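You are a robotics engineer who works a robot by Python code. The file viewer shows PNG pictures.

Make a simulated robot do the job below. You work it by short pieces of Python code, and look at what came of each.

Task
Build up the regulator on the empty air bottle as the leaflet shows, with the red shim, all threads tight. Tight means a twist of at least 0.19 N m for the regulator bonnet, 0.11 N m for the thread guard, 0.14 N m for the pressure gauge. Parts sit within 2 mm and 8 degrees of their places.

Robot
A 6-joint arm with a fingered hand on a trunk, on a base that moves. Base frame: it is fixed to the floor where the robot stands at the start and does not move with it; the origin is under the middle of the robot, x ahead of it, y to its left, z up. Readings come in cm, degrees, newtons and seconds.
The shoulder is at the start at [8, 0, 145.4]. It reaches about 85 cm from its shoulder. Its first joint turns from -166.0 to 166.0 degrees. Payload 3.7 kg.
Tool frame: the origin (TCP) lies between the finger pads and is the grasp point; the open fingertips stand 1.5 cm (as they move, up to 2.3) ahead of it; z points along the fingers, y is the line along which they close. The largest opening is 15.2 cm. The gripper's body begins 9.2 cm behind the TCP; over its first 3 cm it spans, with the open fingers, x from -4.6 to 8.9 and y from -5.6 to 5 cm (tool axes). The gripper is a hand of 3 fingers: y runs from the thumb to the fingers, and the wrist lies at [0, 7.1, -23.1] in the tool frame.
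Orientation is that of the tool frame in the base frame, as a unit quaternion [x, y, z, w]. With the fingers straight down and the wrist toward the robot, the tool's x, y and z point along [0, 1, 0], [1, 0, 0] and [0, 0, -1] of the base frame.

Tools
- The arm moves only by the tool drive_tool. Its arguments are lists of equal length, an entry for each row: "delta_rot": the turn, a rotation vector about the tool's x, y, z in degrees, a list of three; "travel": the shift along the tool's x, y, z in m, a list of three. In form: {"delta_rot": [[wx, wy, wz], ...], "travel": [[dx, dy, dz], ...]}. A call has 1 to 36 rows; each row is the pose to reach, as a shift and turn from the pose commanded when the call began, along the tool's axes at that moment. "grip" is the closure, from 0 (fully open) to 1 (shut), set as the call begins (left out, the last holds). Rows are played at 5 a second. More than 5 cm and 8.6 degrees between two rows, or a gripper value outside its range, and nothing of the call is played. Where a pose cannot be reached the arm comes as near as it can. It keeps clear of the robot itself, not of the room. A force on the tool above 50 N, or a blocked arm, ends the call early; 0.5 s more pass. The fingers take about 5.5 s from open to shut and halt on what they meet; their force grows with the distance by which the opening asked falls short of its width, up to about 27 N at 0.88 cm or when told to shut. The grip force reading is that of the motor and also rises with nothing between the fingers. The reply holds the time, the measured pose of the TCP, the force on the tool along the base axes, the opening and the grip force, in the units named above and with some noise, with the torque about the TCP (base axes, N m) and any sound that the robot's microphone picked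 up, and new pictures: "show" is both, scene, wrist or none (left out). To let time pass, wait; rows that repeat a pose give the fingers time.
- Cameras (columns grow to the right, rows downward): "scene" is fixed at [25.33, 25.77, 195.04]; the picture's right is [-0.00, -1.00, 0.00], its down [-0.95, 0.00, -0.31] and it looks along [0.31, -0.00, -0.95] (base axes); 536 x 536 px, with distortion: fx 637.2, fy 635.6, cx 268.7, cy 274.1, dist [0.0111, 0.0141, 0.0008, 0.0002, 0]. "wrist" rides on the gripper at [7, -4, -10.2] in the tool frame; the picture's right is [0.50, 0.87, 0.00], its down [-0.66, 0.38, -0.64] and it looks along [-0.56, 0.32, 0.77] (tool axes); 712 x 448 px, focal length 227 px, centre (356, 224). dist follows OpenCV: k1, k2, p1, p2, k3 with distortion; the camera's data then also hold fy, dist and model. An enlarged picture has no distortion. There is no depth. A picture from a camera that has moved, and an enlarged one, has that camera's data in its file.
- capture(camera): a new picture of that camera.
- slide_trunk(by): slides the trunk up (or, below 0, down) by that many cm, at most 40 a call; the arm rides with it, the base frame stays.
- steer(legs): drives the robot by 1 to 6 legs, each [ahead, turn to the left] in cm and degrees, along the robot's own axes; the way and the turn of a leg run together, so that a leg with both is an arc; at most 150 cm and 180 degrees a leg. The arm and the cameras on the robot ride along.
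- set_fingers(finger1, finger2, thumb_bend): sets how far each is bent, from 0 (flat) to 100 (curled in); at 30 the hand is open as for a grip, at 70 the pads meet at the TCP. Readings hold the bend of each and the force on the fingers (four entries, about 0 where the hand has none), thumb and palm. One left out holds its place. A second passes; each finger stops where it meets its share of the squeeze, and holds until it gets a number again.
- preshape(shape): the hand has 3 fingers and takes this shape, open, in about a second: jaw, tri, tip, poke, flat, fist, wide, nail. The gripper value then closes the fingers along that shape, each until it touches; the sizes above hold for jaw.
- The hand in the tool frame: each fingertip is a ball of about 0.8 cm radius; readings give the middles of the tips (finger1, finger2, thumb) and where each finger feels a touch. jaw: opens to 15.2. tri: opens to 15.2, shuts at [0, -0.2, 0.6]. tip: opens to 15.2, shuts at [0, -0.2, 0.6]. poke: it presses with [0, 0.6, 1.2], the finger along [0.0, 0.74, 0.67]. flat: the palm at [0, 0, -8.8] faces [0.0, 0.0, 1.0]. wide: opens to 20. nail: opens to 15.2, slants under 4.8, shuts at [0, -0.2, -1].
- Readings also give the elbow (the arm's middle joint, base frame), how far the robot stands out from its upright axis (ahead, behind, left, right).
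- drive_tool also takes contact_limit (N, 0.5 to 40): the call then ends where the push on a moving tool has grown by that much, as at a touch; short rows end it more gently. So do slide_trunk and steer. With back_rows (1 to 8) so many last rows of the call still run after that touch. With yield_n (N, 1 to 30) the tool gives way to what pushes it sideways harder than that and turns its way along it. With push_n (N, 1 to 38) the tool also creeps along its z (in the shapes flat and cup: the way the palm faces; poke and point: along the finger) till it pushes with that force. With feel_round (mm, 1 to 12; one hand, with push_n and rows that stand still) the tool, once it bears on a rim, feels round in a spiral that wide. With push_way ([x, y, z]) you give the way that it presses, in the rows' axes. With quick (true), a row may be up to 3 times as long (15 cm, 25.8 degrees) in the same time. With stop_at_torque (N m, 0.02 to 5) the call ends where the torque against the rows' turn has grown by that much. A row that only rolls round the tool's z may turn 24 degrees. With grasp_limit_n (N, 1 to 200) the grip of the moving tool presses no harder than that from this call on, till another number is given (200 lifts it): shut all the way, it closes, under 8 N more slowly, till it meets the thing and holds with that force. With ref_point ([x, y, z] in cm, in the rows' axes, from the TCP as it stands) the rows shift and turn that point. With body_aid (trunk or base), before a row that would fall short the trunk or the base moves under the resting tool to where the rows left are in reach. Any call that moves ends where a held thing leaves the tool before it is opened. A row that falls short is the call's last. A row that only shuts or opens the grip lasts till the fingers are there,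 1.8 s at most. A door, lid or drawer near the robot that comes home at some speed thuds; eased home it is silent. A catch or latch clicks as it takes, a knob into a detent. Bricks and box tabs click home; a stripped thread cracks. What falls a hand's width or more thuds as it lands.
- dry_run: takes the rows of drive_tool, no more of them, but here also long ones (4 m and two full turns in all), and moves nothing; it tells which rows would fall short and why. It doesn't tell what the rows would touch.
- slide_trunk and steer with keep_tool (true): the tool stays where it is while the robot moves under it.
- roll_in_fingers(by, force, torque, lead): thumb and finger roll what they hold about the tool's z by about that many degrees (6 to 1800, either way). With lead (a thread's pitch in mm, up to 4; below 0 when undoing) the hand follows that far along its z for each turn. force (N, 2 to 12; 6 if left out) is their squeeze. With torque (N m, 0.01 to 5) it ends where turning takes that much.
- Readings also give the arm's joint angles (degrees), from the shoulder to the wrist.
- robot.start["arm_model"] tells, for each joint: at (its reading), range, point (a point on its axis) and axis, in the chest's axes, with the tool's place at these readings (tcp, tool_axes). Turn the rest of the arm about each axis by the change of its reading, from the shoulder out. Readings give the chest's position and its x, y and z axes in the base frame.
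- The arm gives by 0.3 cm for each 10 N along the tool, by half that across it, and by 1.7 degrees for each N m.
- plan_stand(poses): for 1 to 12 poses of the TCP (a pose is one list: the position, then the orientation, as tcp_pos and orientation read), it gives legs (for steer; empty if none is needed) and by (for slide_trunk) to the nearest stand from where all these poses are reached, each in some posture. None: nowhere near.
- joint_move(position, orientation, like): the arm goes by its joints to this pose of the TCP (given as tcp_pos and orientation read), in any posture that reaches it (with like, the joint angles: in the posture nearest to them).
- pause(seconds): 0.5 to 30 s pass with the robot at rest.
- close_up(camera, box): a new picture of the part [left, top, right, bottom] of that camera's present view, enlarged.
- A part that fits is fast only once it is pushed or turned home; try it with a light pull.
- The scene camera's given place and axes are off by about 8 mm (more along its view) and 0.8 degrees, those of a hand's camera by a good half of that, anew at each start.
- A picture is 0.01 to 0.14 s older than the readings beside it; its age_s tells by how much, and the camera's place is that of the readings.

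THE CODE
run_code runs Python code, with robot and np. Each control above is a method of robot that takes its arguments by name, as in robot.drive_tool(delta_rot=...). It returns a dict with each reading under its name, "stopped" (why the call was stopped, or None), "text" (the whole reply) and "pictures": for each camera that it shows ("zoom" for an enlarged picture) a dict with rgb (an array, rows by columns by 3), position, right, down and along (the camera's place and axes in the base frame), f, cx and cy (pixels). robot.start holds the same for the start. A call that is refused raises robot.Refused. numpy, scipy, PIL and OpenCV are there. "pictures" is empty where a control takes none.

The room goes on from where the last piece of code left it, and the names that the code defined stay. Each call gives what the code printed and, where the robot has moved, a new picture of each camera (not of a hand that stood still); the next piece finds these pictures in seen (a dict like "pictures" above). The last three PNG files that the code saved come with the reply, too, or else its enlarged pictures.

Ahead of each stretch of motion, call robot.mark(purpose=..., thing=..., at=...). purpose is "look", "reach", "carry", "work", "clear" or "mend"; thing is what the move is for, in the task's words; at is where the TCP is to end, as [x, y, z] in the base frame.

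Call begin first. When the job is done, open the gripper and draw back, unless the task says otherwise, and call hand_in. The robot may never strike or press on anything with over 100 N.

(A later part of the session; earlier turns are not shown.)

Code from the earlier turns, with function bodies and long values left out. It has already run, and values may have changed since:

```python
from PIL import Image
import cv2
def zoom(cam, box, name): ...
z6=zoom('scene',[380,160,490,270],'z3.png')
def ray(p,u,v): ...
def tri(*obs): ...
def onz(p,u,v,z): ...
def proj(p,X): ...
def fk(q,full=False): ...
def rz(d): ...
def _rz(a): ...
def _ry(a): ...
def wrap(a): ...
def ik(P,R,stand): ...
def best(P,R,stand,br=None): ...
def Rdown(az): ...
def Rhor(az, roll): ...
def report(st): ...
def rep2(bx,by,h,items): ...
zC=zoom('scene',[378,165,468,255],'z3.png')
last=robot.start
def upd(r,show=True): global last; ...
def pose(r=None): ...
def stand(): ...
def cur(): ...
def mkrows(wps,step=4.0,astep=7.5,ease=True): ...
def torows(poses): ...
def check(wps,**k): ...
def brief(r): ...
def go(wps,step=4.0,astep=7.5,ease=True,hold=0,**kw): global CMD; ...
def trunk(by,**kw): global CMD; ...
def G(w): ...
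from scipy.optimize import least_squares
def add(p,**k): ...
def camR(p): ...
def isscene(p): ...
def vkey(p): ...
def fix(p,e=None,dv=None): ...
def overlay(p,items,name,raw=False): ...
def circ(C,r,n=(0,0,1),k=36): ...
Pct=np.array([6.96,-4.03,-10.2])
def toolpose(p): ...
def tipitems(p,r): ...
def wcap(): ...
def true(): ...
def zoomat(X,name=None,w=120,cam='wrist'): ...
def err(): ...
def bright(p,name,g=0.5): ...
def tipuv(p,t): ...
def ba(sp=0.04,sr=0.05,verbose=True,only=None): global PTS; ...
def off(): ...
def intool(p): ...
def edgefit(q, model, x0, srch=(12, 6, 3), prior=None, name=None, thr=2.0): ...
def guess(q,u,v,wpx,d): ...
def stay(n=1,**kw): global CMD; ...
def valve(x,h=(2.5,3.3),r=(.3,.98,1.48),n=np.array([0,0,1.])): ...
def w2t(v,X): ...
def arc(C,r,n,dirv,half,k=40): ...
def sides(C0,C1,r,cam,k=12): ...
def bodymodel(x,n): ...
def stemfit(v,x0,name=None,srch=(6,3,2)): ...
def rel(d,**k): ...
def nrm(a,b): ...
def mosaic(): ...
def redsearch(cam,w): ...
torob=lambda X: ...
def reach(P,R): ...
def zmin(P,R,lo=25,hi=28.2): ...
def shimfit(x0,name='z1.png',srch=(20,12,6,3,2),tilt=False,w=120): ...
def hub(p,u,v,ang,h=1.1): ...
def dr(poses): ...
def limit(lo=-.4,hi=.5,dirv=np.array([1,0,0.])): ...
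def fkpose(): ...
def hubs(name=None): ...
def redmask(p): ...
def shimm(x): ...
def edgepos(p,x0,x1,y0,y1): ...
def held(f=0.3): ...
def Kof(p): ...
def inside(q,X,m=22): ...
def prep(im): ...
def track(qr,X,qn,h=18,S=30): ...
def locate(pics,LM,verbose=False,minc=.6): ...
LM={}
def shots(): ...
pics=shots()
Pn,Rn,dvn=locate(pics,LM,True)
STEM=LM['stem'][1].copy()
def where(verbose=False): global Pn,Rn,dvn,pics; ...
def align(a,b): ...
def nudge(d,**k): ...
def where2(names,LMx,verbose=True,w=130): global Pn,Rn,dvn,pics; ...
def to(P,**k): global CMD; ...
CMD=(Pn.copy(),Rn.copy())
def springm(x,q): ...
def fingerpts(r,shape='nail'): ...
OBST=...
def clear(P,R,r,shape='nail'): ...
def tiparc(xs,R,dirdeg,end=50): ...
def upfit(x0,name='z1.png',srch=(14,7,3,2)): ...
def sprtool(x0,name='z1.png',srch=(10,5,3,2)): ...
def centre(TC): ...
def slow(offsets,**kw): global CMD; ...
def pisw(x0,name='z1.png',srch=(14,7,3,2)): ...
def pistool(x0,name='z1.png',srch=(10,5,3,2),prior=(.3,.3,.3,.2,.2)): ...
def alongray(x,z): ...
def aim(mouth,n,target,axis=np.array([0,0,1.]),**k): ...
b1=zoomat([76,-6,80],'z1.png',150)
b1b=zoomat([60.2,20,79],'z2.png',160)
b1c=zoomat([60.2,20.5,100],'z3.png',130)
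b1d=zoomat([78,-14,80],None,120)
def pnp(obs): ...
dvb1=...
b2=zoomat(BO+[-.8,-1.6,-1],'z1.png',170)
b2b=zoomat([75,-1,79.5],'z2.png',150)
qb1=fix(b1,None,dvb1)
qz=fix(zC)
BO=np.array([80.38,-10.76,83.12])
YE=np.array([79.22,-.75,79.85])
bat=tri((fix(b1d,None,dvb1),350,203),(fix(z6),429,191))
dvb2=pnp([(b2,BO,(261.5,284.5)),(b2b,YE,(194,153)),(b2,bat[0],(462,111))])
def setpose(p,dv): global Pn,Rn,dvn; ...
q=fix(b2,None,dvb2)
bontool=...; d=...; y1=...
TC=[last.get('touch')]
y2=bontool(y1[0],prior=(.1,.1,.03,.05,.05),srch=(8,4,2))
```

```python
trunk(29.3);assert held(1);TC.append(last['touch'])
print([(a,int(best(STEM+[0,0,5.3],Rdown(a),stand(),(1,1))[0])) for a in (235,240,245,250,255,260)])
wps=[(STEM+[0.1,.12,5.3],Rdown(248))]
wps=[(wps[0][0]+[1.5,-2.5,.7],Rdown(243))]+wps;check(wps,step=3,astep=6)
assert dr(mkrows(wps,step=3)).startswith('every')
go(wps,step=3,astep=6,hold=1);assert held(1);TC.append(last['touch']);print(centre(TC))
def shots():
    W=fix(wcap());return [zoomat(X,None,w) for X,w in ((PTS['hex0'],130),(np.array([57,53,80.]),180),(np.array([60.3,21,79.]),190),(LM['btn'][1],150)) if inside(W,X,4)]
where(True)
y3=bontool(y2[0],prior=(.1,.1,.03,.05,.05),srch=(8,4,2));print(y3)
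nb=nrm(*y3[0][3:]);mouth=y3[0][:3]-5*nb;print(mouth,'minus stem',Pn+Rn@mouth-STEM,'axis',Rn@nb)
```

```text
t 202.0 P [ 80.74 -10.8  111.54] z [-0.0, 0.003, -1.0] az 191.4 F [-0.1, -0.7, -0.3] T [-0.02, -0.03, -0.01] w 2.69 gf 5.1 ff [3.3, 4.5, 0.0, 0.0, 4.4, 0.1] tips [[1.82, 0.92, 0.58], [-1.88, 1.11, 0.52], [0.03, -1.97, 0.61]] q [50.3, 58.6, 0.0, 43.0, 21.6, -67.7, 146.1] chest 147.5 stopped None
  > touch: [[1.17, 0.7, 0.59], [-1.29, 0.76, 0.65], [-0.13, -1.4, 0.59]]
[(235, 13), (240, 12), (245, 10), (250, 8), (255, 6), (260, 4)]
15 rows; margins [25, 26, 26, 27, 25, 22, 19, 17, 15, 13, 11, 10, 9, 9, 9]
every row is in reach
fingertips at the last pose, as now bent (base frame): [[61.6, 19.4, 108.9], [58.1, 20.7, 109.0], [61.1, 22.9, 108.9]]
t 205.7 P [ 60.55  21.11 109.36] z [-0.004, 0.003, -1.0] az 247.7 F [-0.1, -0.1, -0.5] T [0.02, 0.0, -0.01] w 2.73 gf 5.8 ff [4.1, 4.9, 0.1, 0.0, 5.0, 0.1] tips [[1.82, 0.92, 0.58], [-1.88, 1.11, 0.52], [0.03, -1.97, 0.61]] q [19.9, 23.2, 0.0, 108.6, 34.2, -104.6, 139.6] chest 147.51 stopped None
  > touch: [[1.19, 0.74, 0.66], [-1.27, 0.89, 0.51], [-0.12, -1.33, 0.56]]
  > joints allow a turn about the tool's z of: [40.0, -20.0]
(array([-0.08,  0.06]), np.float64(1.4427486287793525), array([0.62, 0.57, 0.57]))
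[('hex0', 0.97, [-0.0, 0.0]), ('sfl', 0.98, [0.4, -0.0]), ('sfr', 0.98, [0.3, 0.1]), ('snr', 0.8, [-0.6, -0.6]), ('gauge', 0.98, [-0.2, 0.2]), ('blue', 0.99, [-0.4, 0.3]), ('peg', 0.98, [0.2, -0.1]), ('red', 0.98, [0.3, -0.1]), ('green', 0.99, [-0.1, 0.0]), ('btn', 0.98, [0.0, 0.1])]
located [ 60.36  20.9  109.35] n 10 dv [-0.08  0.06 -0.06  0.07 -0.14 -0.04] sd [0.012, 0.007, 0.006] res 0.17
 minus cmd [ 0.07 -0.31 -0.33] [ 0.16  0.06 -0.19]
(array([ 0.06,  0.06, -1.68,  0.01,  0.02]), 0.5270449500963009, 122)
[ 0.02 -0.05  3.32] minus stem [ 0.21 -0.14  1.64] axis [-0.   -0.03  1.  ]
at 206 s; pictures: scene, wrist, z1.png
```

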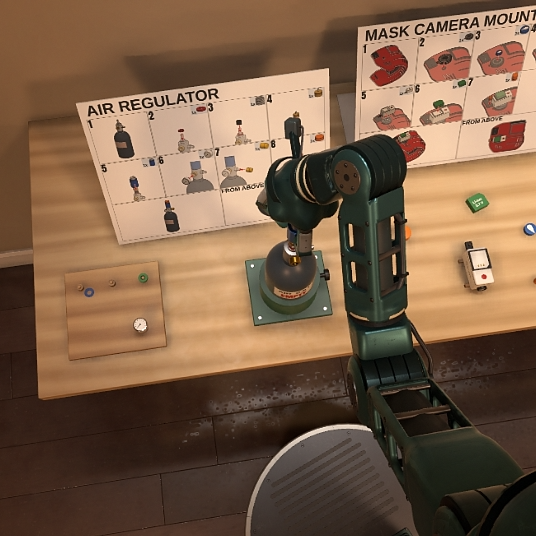

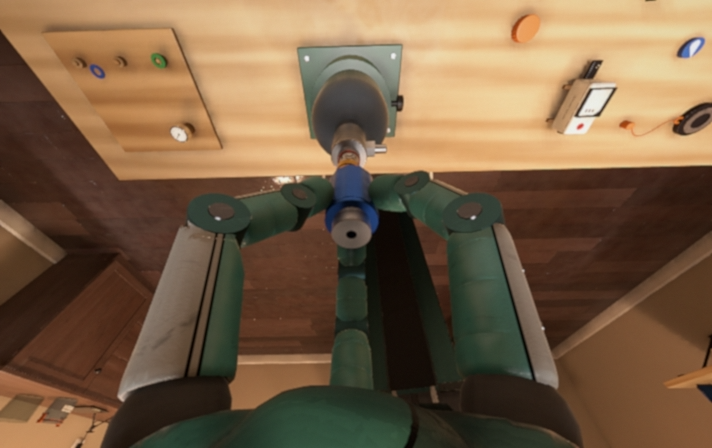

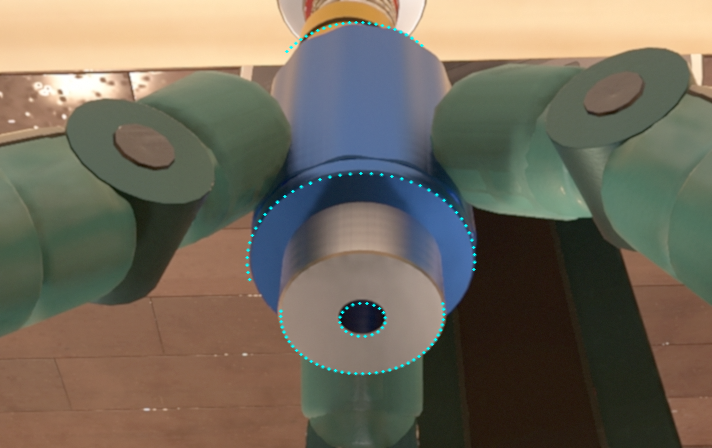

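```python
mouth=np.array([0,.02,3.35]);e=Pn+Rn@mouth-STEM-[.04,0,0];print(e)
slow([[-e[0]*f,-e[1]*f,-z] for f,z in ((.6,.1),(1,.3),(1,.6),(1,.8),(1,.88),(1,.88))],contact_limit=2.2)
where();print('minus stem',Pn+Rn@mouth-STEM)
v=zoomat(STEM+[0,0,0],None,120);bright(v,'z1.png',.7);s=zoomat(STEM,None,70,'scene');bright(s,'z2.png',.7);
```

```text
[ 0.12 -0.2   1.62]
t 207.4 P [ 60.24  21.05 108.63] z [-0.004, 0.003, -1.0] az 247.7 F [-0.3, 0.5, -0.6] T [0.0, 0.02, -0.02] w 2.73 gf 6.8 ff [4.2, 5.0, 0.1, 0.0, 4.1, 0.0] tips [[1.82, 0.92, 0.58], [-1.91, 1.13, 0.61], [0.03, -1.97, 0.61]] q [19.5, 22.3, 0.0, 108.4, 33.9, -103.6, 139.3] chest 147.51 stopped None
  > touch: [[1.21, 0.77, 0.56], [-1.34, 0.89, 0.66], [-0.13, -1.45, 0.55]]
  > joints allow a turn about the tool's z of: [40.0, -20.0]
located [ 60.14  21.09 108.69] n 9 dv [-0.03 -0.05 -0.05  0.04 -0.09  0.01] sd [0.011, 0.007, 0.006] res 0.13
 minus cmd [-0.03 -0.31 -0.11] [ 0.21  0.08 -0.25]
minus stem [-0.06 -0.    0.96]
at 207 s; pictures: scene, wrist, z1.png, z2.png
```

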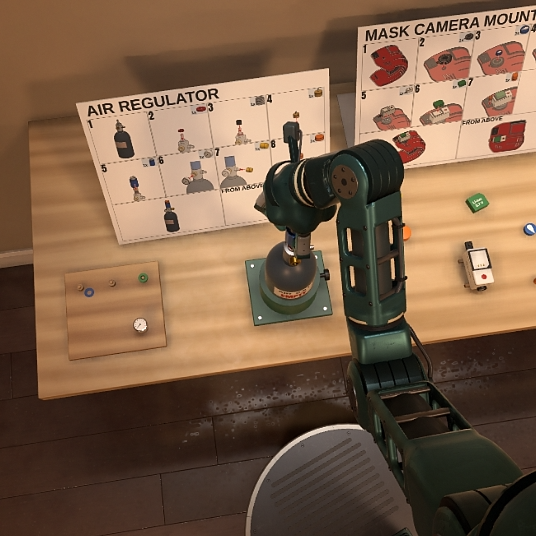

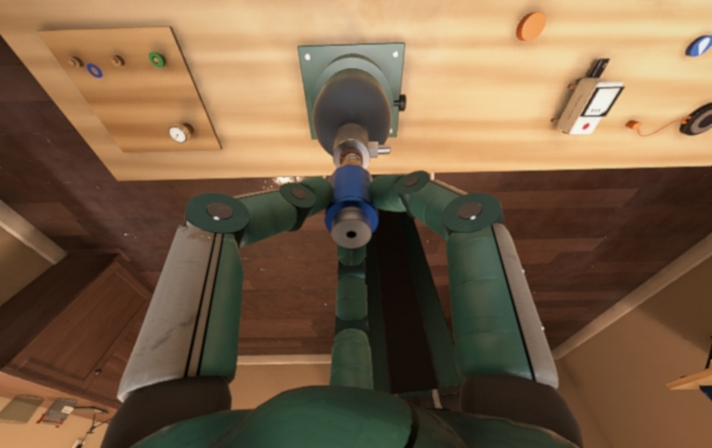

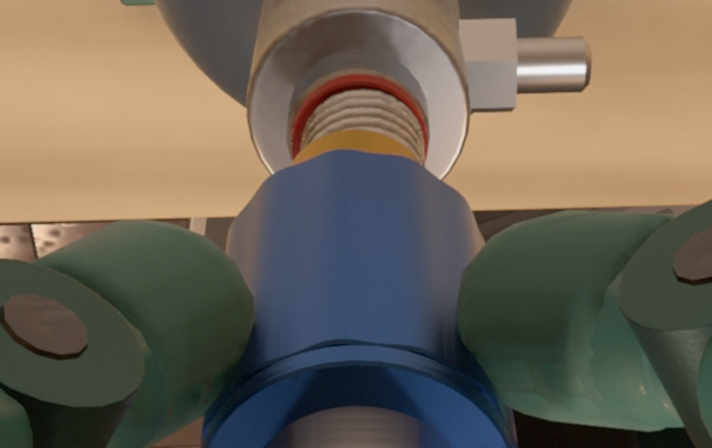

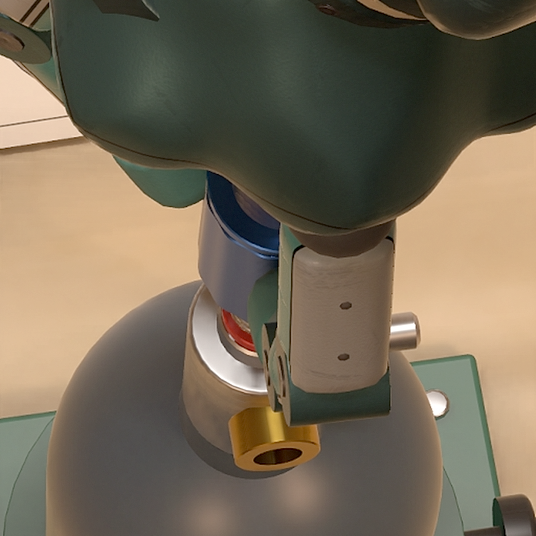

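```python
zs=np.r_[.1,.22,np.arange(.32,.8,.09),np.arange(.9,3.0,.2),np.arange(3.05,4.01,.1)];print(len(zs))
slow([[.06,0,-z] for z in zs],contact_limit=2.2)
where();print('minus stem',Pn+Rn@mouth-STEM)
y4=bontool(y3[0],prior=(.1,.1,.1,.05,.05),srch=(8,4,2),name='z3.png');print(y4)
v=zoomat(STEM+[0,0,-2],None,120);bright(v,'z1.png',.7);s=zoomat(STEM,None,70,'scene');bright(s,'z2.png',.7);
```

```text
29
t 212.9 P [ 60.22  21.21 105.2 ] z [-0.004, 0.003, -1.0] az 247.7 F [0.0, -0.7, -0.1] T [0.0, 0.0, 0.01] w 2.76 gf 6.2 ff [4.5, 5.6, 0.1, 0.0, 4.5, 0.0] tips [[1.82, 0.92, 0.58], [-1.93, 1.12, 0.46], [0.03, -1.97, 0.61]] q [19.4, 19.5, 0.0, 104.5, 33.1, -98.0, 135.6] chest 147.51 stopped stopped in row 25: the force on the tool changed by as much as was asked; the commanded pose now lies on the row's line, as far along as the tool got
  > touch: [[1.19, 0.86, 0.62], [-1.24, 0.81, 0.54], [-0.1, -1.4, 0.5]]
  > joints allow a turn about the tool's z of: [40.0, -30.0]
  > stopped in row 25: the force on the tool changed by as much as was asked; the commanded pose now lies on the row's line, as far along as the tool got
located [ 60.16  21.16 105.29] n 9 dv [-0.08 -0.02 -0.06 -0.    0.02  0.08] sd [0.009, 0.006, 0.005] res 0.09
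 minus cmd [-0.07 -0.24 -0.09] [ 0.2   0.08 -0.23]
minus stem [-0.04  0.07 -2.44]
(array([ 0.06,  0.04, -1.68, -0.01,  0.  ]), 0.5926450203861601, 124)
at 213 s; pictures: scene, wrist, z3.png, z1.png, z2.png
```

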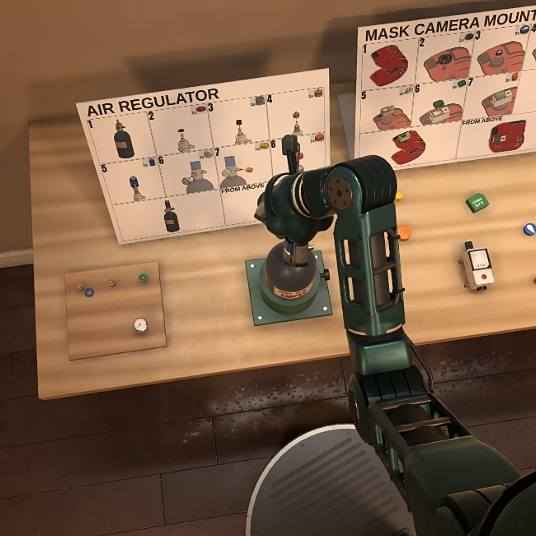

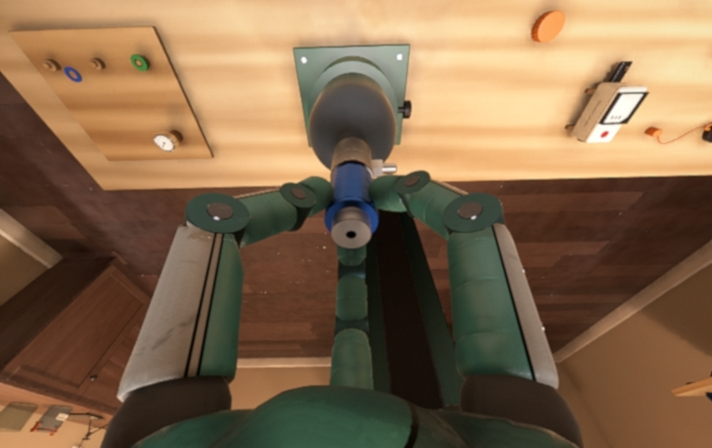

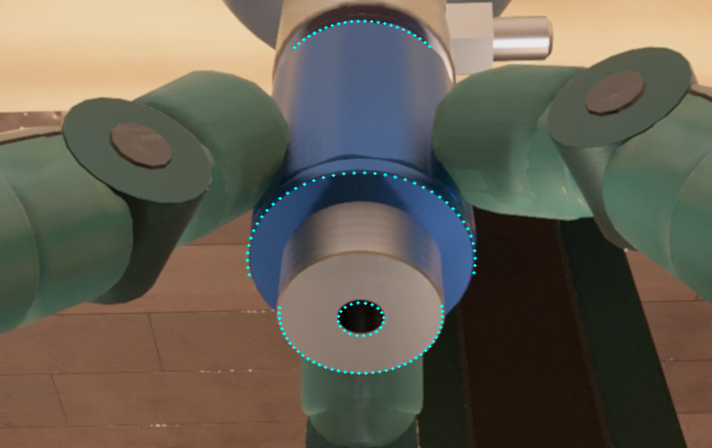

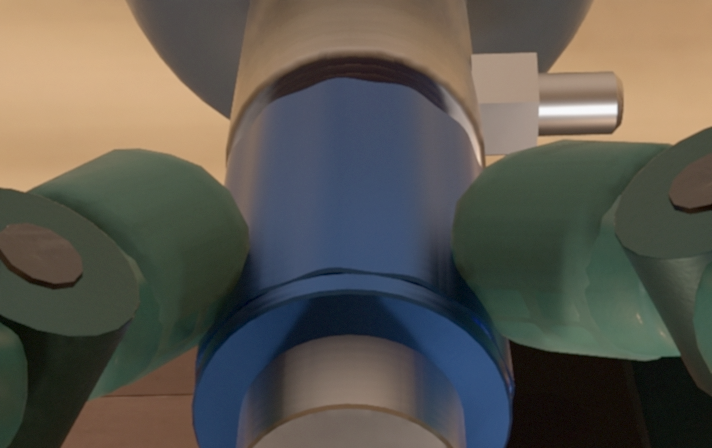

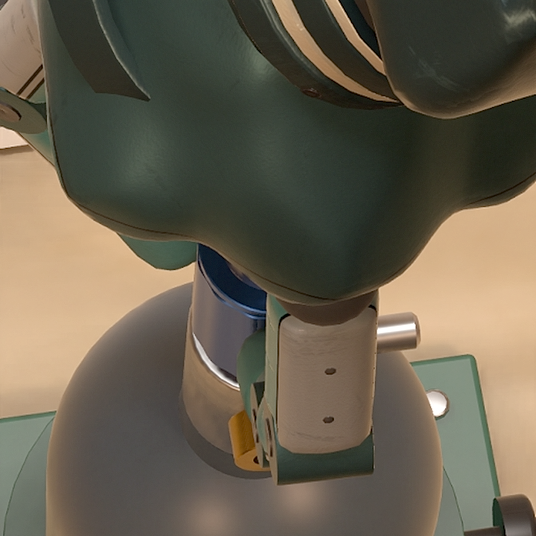

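```python
robot.mark(purpose='work',thing='regulator bonnet',at=[60.2,21.1,104.6])
def pushgo(wps,**k):
    global CMD
    r=go(wps,**k);CMD=(np.array(wps[-1][0]),wps[-1][1]);return r
keep=CMD
pushgo([(CMD[0]+[.04,-.07,0],CMD[1])],hold=6,push_n=3)
where();print('minus stem',Pn+Rn@mouth-STEM)
y4=bontool(y4[0],prior=(.1,.1,.1,.05,.05),srch=(8,4,2),name='z3.png');print(y4)
v=zoomat(STEM+[0,0,-2],None,120);bright(v,'z1.png',.7);
```

```text
t 214.8 P [ 60.24  21.2  105.15] z [-0.002, 0.002, -1.0] az 247.7 F [0.0, -0.6, 2.2] T [-0.02, -0.01, 0.01] w 2.8 gf 6.1 ff [5.1, 5.5, 0.0, 0.1, 4.8, 0.0] tips [[1.81, 0.94, 0.45], [-1.93, 1.12, 0.46], [0.0, -2.01, 0.5]] q [19.4, 19.5, 0.0, 104.4, 33.1, -97.8, 135.5] chest 147.6 stopped None
  > mean force: [0.47, -0.22, 2.22]
  > touch: [[1.2, 0.81, 0.51], [-1.22, 0.81, 0.54], [-0.08, -1.36, 0.55]]
  > joints allow a turn about the tool's z of: [40.0, -30.0]
located [ 60.18  21.14 105.24] n 9 dv [-0.08 -0.02 -0.06  0.    0.02  0.08] sd [0.009, 0.006, 0.005] res 0.1
 minus cmd [-0.09 -0.19 -0.14] [ 0.24  0.04 -0.23]
minus stem [-0.02  0.05 -2.49]
(array([ 0.11, -0.02, -1.79,  0.  , -0.  ]), 0.5773302845619205, 124)
at 215 s; pictures: scene, wrist, z3.png, z1.png
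```

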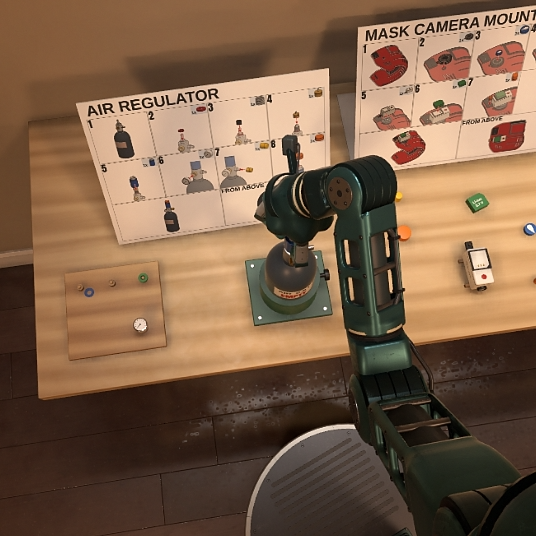

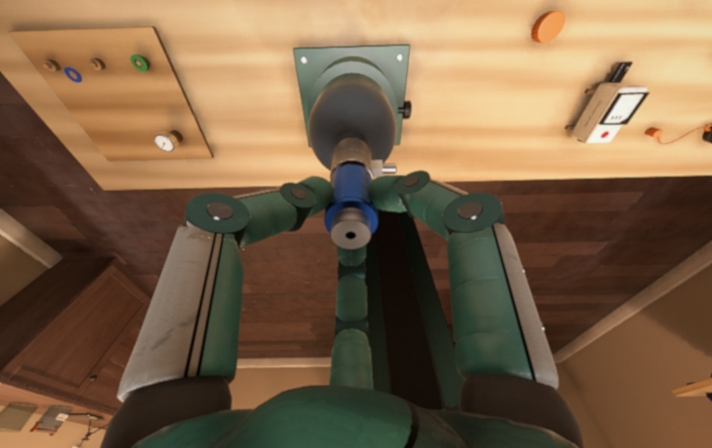

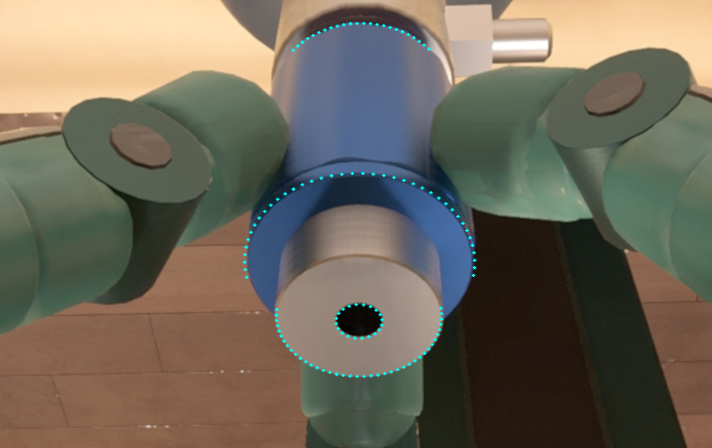

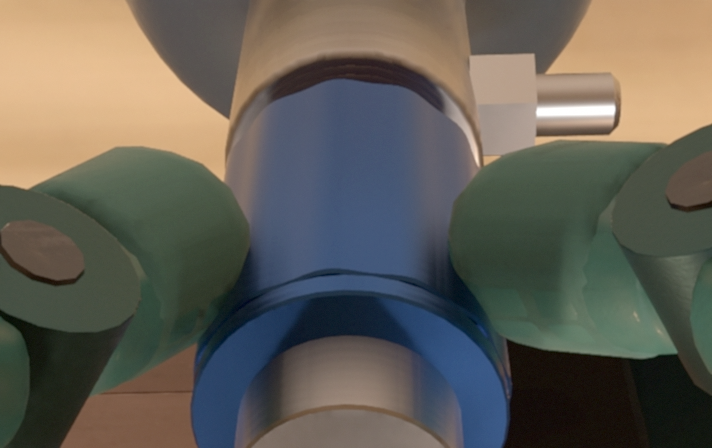

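```python
def bonw(z0,name='z1.png',srch=(12,6,3,2)):
    v=zoomat([*STEM[:2],z0-1.8],None,170);q=fix(v,None,dvn);d=q['position']-STEM;n=np.array([0,0,1.])
    return edgefit(q,lambda x:[arc(x-n*.04,1.0,n,-d,100,40),circ(x,.28,n,20),arc(x-n*1.0,1.48,n,d,95,40)],[*STEM[:2],z0],srch=srch,name=name,prior=np.array([.004,.004,.5]))
print(bonw(106.95))
r=robot.roll_in_fingers(by=180,lead=1.5,torque=0.24);upd(r,False);brief(r)
CMD=None;where();zb=bonw(106.9);print(zb)
```

```text
(array([ 60.19,  21.1 , 106.94]), 0.47885629437809085, 100)
t 254.4 P [ 60.34  21.29 104.82] z [-0.015, -0.005, -1.0] az 247.3 F [0.6, -0.4, 0.5] T [-0.01, -0.01, 0.04] w 3.79 gf 0.0 ff [0.1, 0.1, 0.0, 0.1, 0.1, 0.0] tips [[2.39, 1.29, 0.6], [-2.28, 1.37, 0.69], [0.03, -2.73, 0.63]] q [19.2, 19.8, 0.0, 103.2, 32.6, -97.6, 135.8] chest 147.6 stopped None
  > mean force: [-0.3, -0.45, -0.66]
  > fingers rolled: 180.0
  > strokes: 7
located [ 60.24  21.19 104.88] n 8 dv [-0.09 -0.1   0.01  0.03 -0.02  0.05] sd [0.045, 0.014, 0.012] res 0.07
(array([ 60.19,  21.08, 106.88]), 0.5337094521297484, 100)
at 254 s; pictures: scene, wrist, z1.png
```

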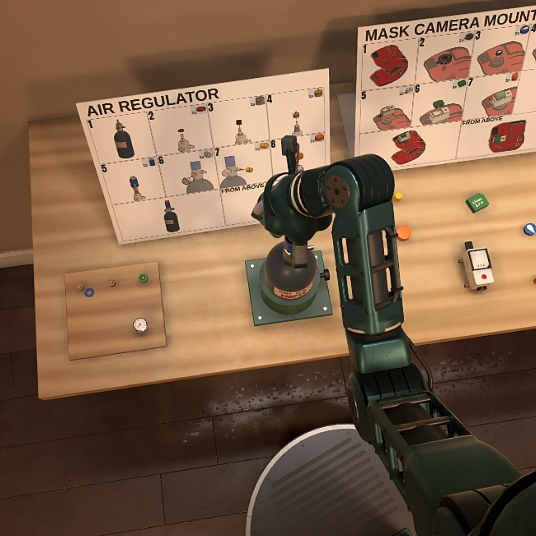

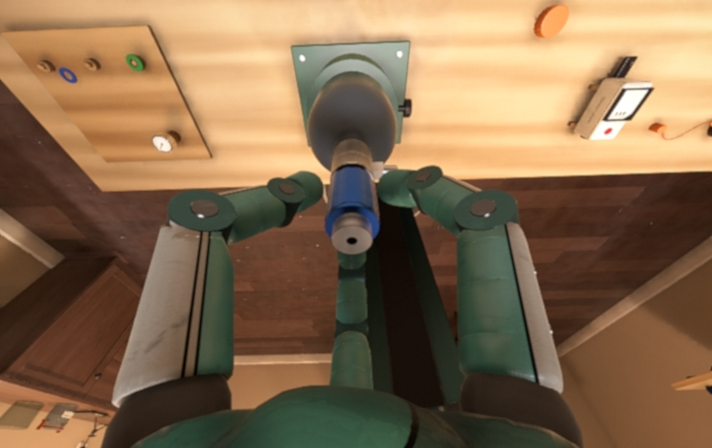

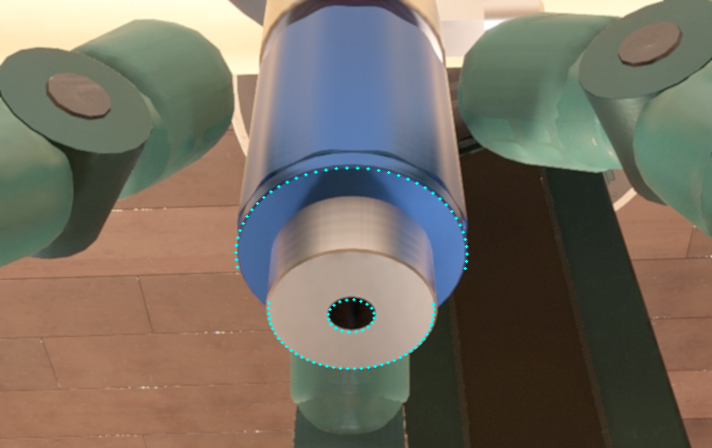

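```python
s_prev=s;s=zoomat(STEM,None,70,'scene')
def crop(p,b,k=4,g=.7): return cv2.resize((255*(p['rgb'][b[1]:b[3],b[0]:b[2]]/255.)**g).astype(np.uint8),None,fx=k,fy=k,interpolation=cv2.INTER_CUBIC)
Image.fromarray(np.hstack([crop(p,(170,220,280,410)) for p in (s_prev,s)])).save('z2.png')
v=zoomat(STEM+[0,0,-2],None,120);bright(v,'z1.png',.7);print(last['text'])
```

```text
t: 254.4
tcp_pos: [60.34, 21.29, 104.82]
orientation: [0.98, -0.197, -0.007, 0.004]
force: [0.6, -0.4, 0.5]
mean force: [-0.3, -0.45, -0.66]
ft_torque: [-0.01, -0.01, 0.04]
width: 3.79
grip_force: 0.0
shape: tip
bend: [60.0, 60.0, 60.0]
finger forces: [0.1, 0.1, 0.0, 0.1, 0.1, 0.0]
fingertips: [[2.39, 1.29, 0.6], [-2.28, 1.37, 0.69], [0.03, -2.73, 0.63]]
joint angles: [19.2, 19.8, 0.0, 103.2, 32.6, -97.6, 135.8]
elbow: [34.73, 10.44, 116.33]
trunk travel left (down, up): [-83.6, 0.4]
robot x, y, heading: [13.32, 3.04, 30.3]
stands out: [60.3, 26.8, 30.4, 30.4]
chest position: [13.07, 3.51, 147.6]
chest axes: [[0.8649, 0.5019, -0.0001], [-0.5019, 0.8649, 0.0], [0.0001, 0.0, 1.0]]
fingers rolled: 180.0
strokes: 7
at 254 s; pictures: z2.png, z1.png
```

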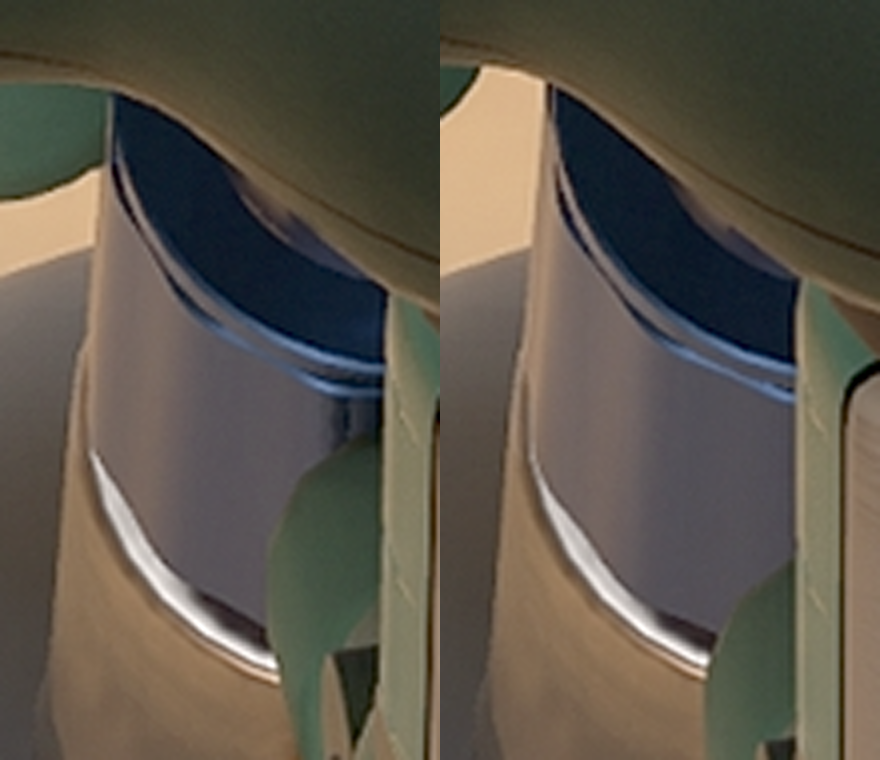

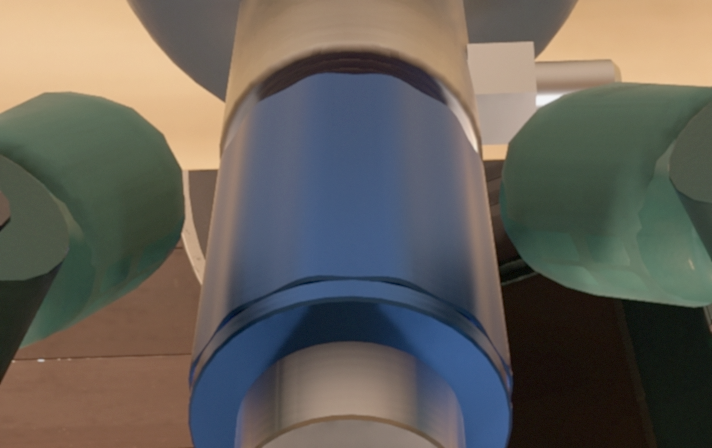

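```python
import time; t0=time.time()
r=robot.roll_in_fingers(by=540,lead=1.8,torque=0.25);upd(r,False);brief(r);print(time.time()-t0)
where();zb=bonw(106.6);print(zb)
s_prev=s;s=zoomat(STEM,None,70,'scene');Image.fromarray(np.hstack([crop(p,(170,220,280,410)) for p in (s_prev,s)])).save('z2.png')
```

```text
t 317.5 P [ 60.36  21.18 104.31] z [-0.03, 0.01, -0.999] az 226.5 F [-0.1, 0.3, -0.2] T [-0.04, 0.01, 0.04] w 3.85 gf 0.1 ff [0.1, 0.0, 0.0, 0.0, 0.0, 0.0] tips [[2.39, 1.29, 0.6], [-2.36, 1.36, 0.61], [0.01, -2.58, 0.6]] q [17.2, 17.2, 0.0, 106.0, 21.6, -89.8, 153.7] chest 147.6 stopped None
  > mean force: [0.14, -0.96, -0.29]
  > fingers rolled: 320.0
  > strokes: 11
20.272345066070557
located [ 60.27  21.18 104.3 ] n 7 dv [-0.1   0.01  0.05 -0.01 -0.09 -0.  ] sd [0.016, 0.008, 0.019] res 0.12
(array([ 60.19,  21.12, 106.74]), 0.8895919807607178, 100)
at 318 s; pictures: scene, wrist, z1.png, z2.png
```

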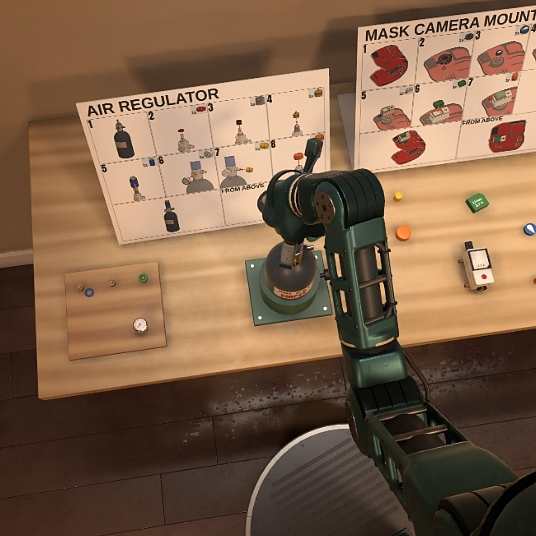

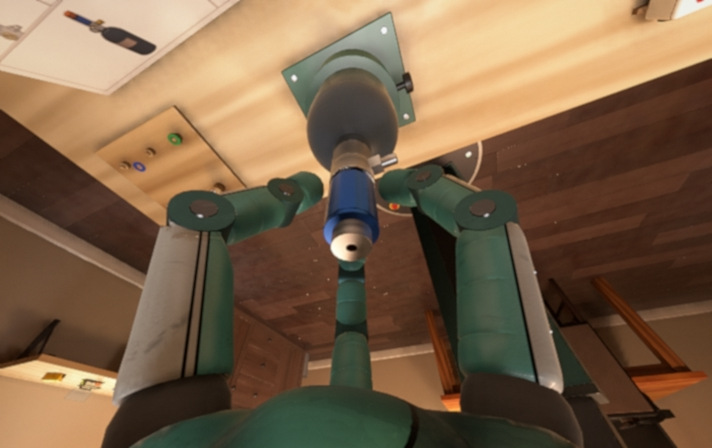

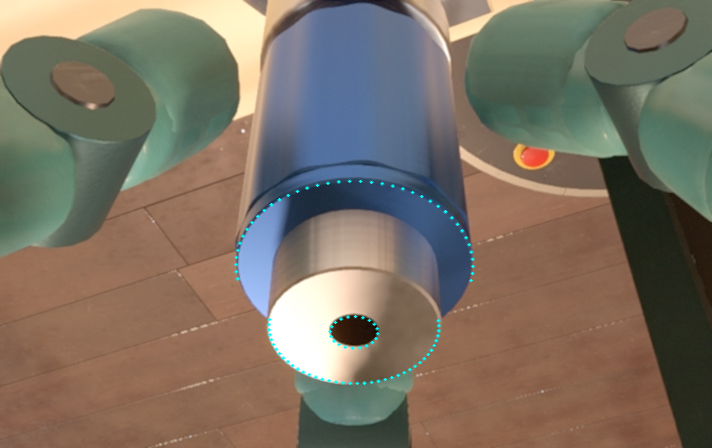

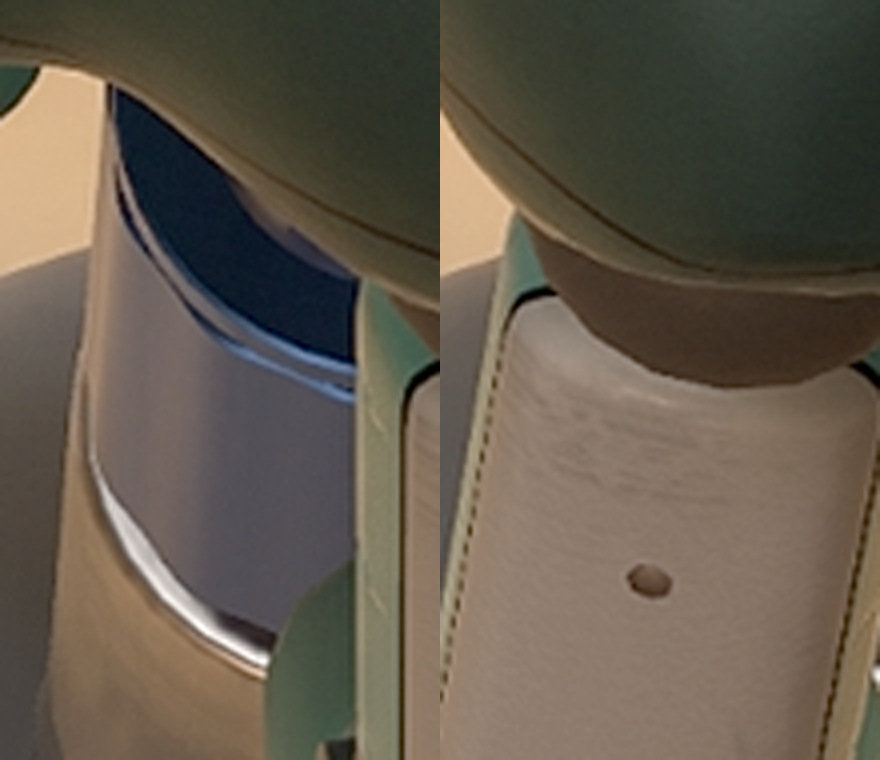

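```python
def pre(P,R,**k):
    global CMD
    CMD=(Pn.copy(),Rn.copy());return go([(np.array(P,float),R)],**k)
pre([*STEM[:2],105.2],Rdown(258),step=.5,astep=7)
where();zb=bonw(106.7,'z3.png');print(zb)
s_prev=zoomat(STEM,None,70,'scene')
r=robot.roll_in_fingers(by=720,lead=1.5,torque=0.25,force=10);upd(r,False);brief(r);CMD=None
where();zb=bonw(106.5);print(zb)
s=zoomat(STEM,None,70,'scene');Image.fromarray(np.hstack([crop(p,(170,220,280,410)) for p in (s_prev,s)])).save('z2.png')
```

```text
t 319.3 P [ 60.26  21.12 104.98] z [0.004, -0.0, -1.0] az 257.9 F [0.4, -1.0, -0.9] T [0.0, 0.0, -0.02] w 3.76 gf 0.0 ff [0.1, 0.1, 0.0, 0.0, 0.0, 0.1] tips [[2.39, 1.29, 0.6], [-2.36, 1.36, 0.61], [-0.01, -2.77, 0.6]] q [20.3, 20.9, 0.0, 101.7, 37.6, -102.1, 126.7] chest 147.6 stopped None
  > joints allow a turn about the tool's z of: [50.0, -20.0]
located [ 60.21  21.02 105.08] n 6 dv [-0.05 -0.06  0.07  0.13 -0.02 -0.03] sd [0.044, 0.015, 0.012] res 0.04
 minus cmd [ 0.02 -0.07 -0.12] [ 0.1  -0.2   0.05]
(array([ 60.32,  21.11, 106.86]), 0.4767595247938079, 100)
t 377.6 P [ 60.33  21.05 104.42] z [-0.03, 0.018, -0.999] az 227.7 F [0.3, 0.2, 0.2] T [0.02, 0.01, -0.02] w 3.38 gf 0.0 ff [0.0, 0.1, 0.0, 0.0, 0.0, 0.1] tips [[2.16, 1.34, 0.56], [-2.33, 1.3, 0.71], [0.08, -2.59, 0.78]] q [17.6, 17.2, 0.0, 106.4, 22.8, -90.2, 152.6] chest 147.6 stopped None
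  > mean force: [0.11, -0.09, 0.13]
  > fingers rolled: 330.0
  > strokes: 11
located [ 60.24  21.13 104.48] n 8 dv [-0.15 -0.18 -0.1  -0.   -0.06  0.01] sd [0.01, 0.005, 0.004] res 0.19
(array([ 60.3 ,  21.07, 106.68]), 0.5896227777177433, 100)
at 378 s; pictures: scene, wrist, z3.png, z1.png, z2.png
```

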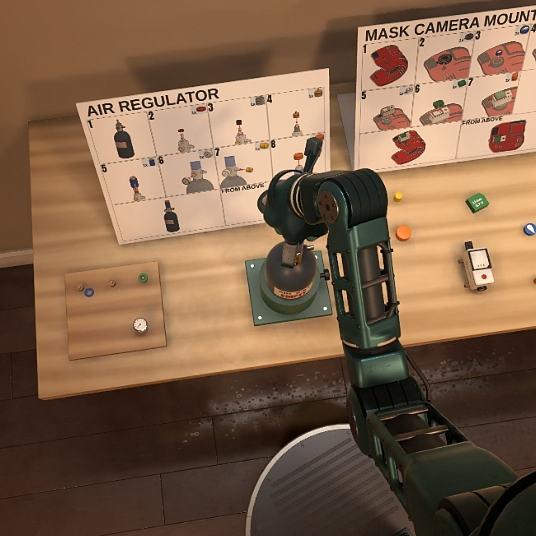

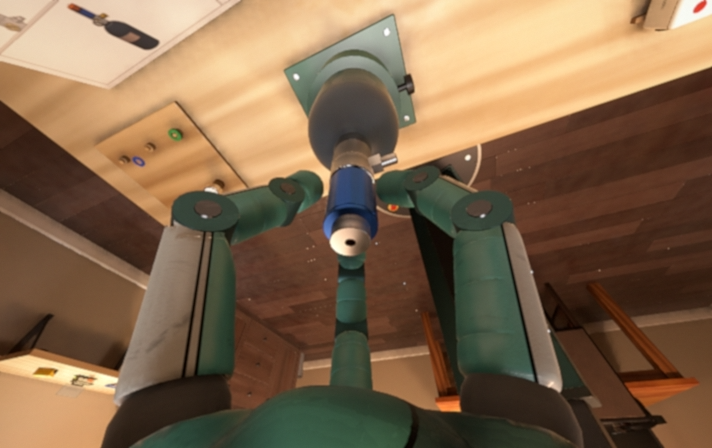

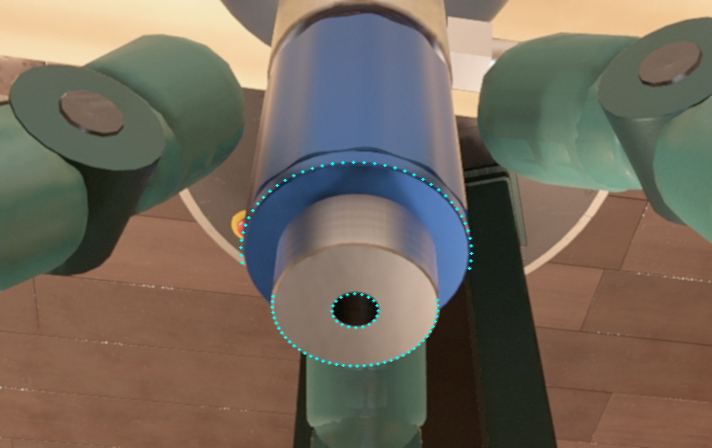

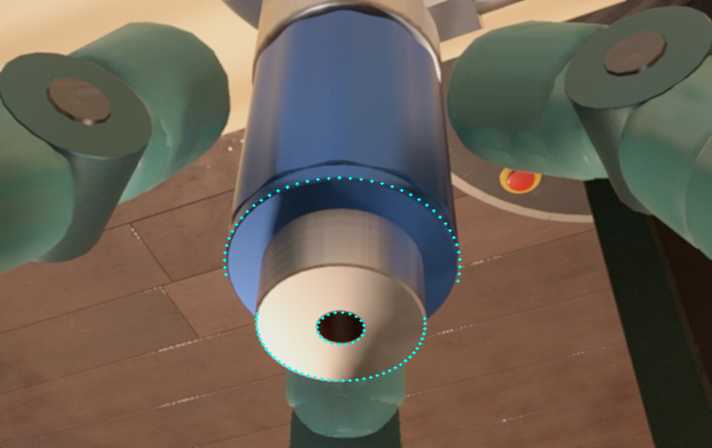

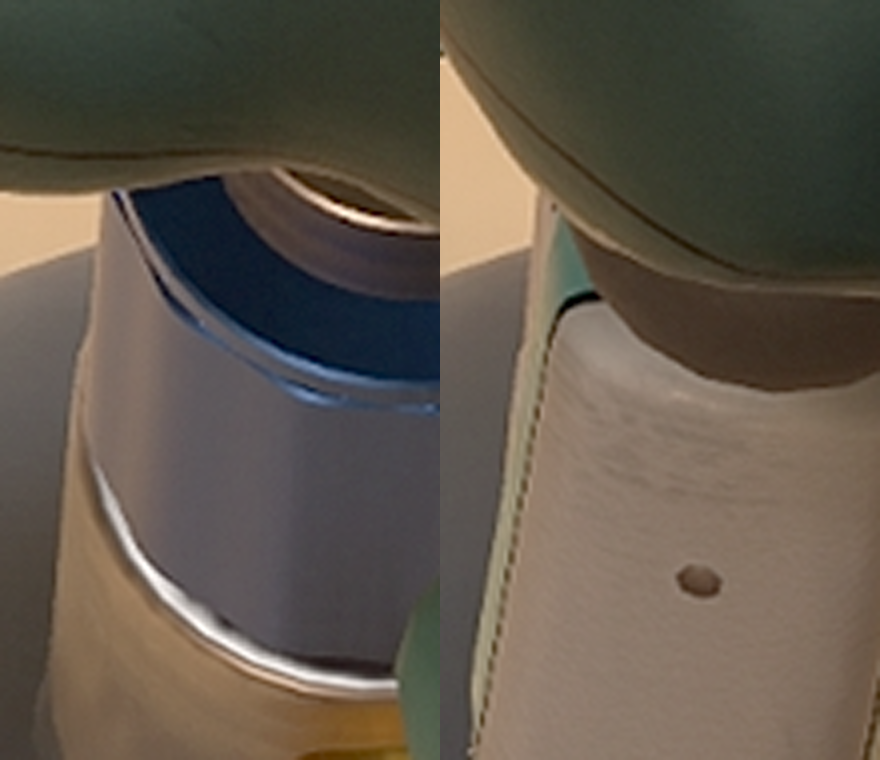

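```python
def bontop(z0,name='z1.png'):
    x=bonw(z0,name)[0];o=fix(pics[0],None,dvn)['position'];d=x-o;t=((STEM-o)[:2]@d[:2])/(d[:2]@d[:2]);return o+t*d
print(bontop(106.55))
pre([*STEM[:2],105.0],Rdown(258),step=.5,astep=7)
s_prev=zoomat(STEM,None,70,'scene')
r=robot.roll_in_fingers(by=720,lead=1.5,torque=0.25,force=10);upd(r,False);brief(r);CMD=None
where();print(bontop(106.4))
s=zoomat(STEM,None,70,'scene');Image.fromarray(np.hstack([crop(p,(170,220,280,410)) for p in (s_prev,s)])).save('z2.png')
```

```text
[ 60.19  21.1  106.59]
t 379.1 P [ 60.37  21.14 105.07] z [0.008, 0.001, -1.0] az 258.0 F [0.4, -0.3, -0.1] T [0.0, 0.0, 0.03] w 3.38 gf 0.0 ff [0.0, 0.1, 0.0, 0.0, 0.1, 0.0] tips [[2.16, 1.34, 0.56], [-2.33, 1.3, 0.71], [0.08, -2.59, 0.78]] q [20.3, 20.8, 0.0, 102.0, 37.6, -101.9, 126.8] chest 147.6 stopped None
  > joints allow a turn about the tool's z of: [50.0, -20.0]
t 438.0 P [ 60.31  21.04 104.45] z [0.001, 0.008, -1.0] az 227.4 F [-0.4, -0.6, -1.0] T [-0.01, 0.04, 0.02] w 3.36 gf 0.0 ff [0.1, 0.0, 0.0, 0.0, 0.0, 0.0] tips [[2.24, 1.34, 0.63], [-2.33, 1.3, 0.71], [0.07, -2.53, 0.67]] q [17.2, 16.1, 0.0, 107.8, 21.8, -89.1, 152.1] chest 147.6 stopped None
  > mean force: [-0.37, -0.07, -0.73]
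  > fingers rolled: 330.0
  > strokes: 11
located [ 60.25  21.06 104.49] n 8 dv [-0.15 -0.05 -0.1   0.1   0.   -0.03] sd [0.01, 0.005, 0.004] res 0.15
[ 60.19  21.09 106.44]
at 438 s; pictures: scene, wrist, z1.png, z2.png
```

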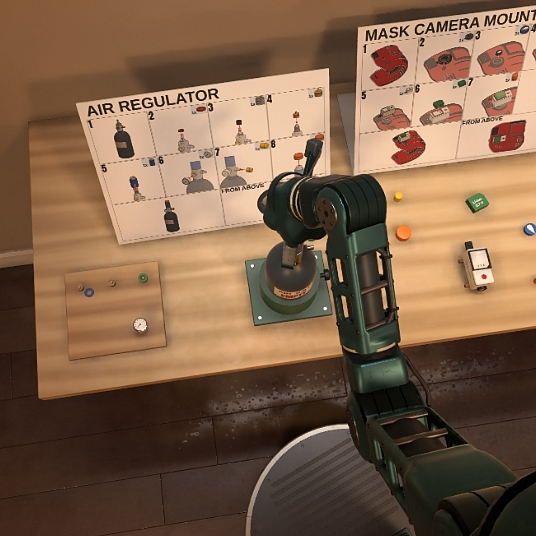

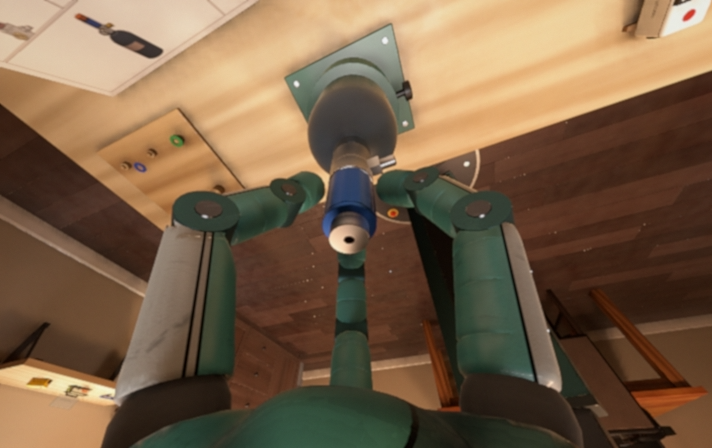

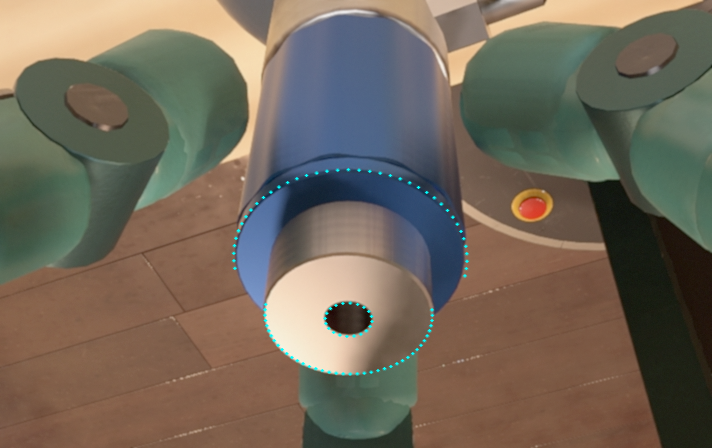

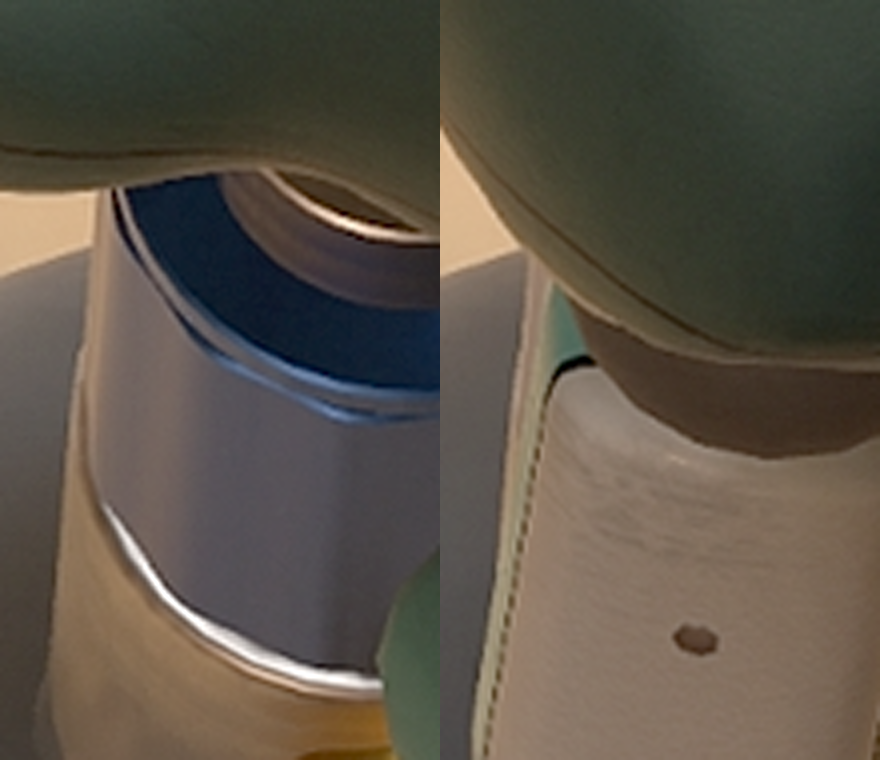

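```python
pre([*STEM[:2],104.85],Rdown(258),step=.5,astep=7)
r=robot.roll_in_fingers(by=720,lead=1.5,torque=0.25,force=10);upd(r,False);brief(r);CMD=None
where();print(bontop(106.3))
```

```text
t 439.6 P [ 60.26  21.14 104.61] z [0.004, -0.002, -1.0] az 257.8 F [-0.1, -0.4, -0.4] T [-0.01, -0.02, 0.04] w 3.36 gf 0.0 ff [0.1, 0.0, 0.0, 0.1, 0.0, 0.1] tips [[2.24, 1.34, 0.63], [-2.33, 1.3, 0.71], [0.07, -2.53, 0.67]] q [20.1, 20.5, 0.0, 101.6, 37.2, -101.6, 126.6] chest 147.6 stopped None
  > joints allow a turn about the tool's z of: [50.0, -20.0]
t 519.1 P [ 60.28  21.16 103.86] z [-0.022, 0.004, -1.0] az 250.0 F [-0.1, 0.3, 0.6] T [0.0, 0.01, 0.0] w 3.54 gf 0.1 ff [0.0, 0.0, 0.0, 0.0, 0.1, 0.0] tips [[2.2, 1.25, 0.56], [-2.19, 1.32, 0.6], [0.07, -2.53, 0.67]] q [19.9, 19.6, 0.0, 101.2, 34.4, -97.3, 132.6] chest 147.6 stopped the twist at the wrist rose to the torque asked for
  > mean force: [-0.47, 0.27, 0.16]
  > fingers rolled: 336.0
  > strokes: 14
  > stopped: the twist at the wrist rose to the torque asked for
located [ 60.21  21.08 103.93] n 7 dv [ 0.01 -0.12 -0.05  0.12 -0.07  0.02] sd [0.063, 0.014, 0.016] res 0.1
[ 60.19  21.08 106.34]
at 519 s; pictures: scene, wrist, z1.png
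```

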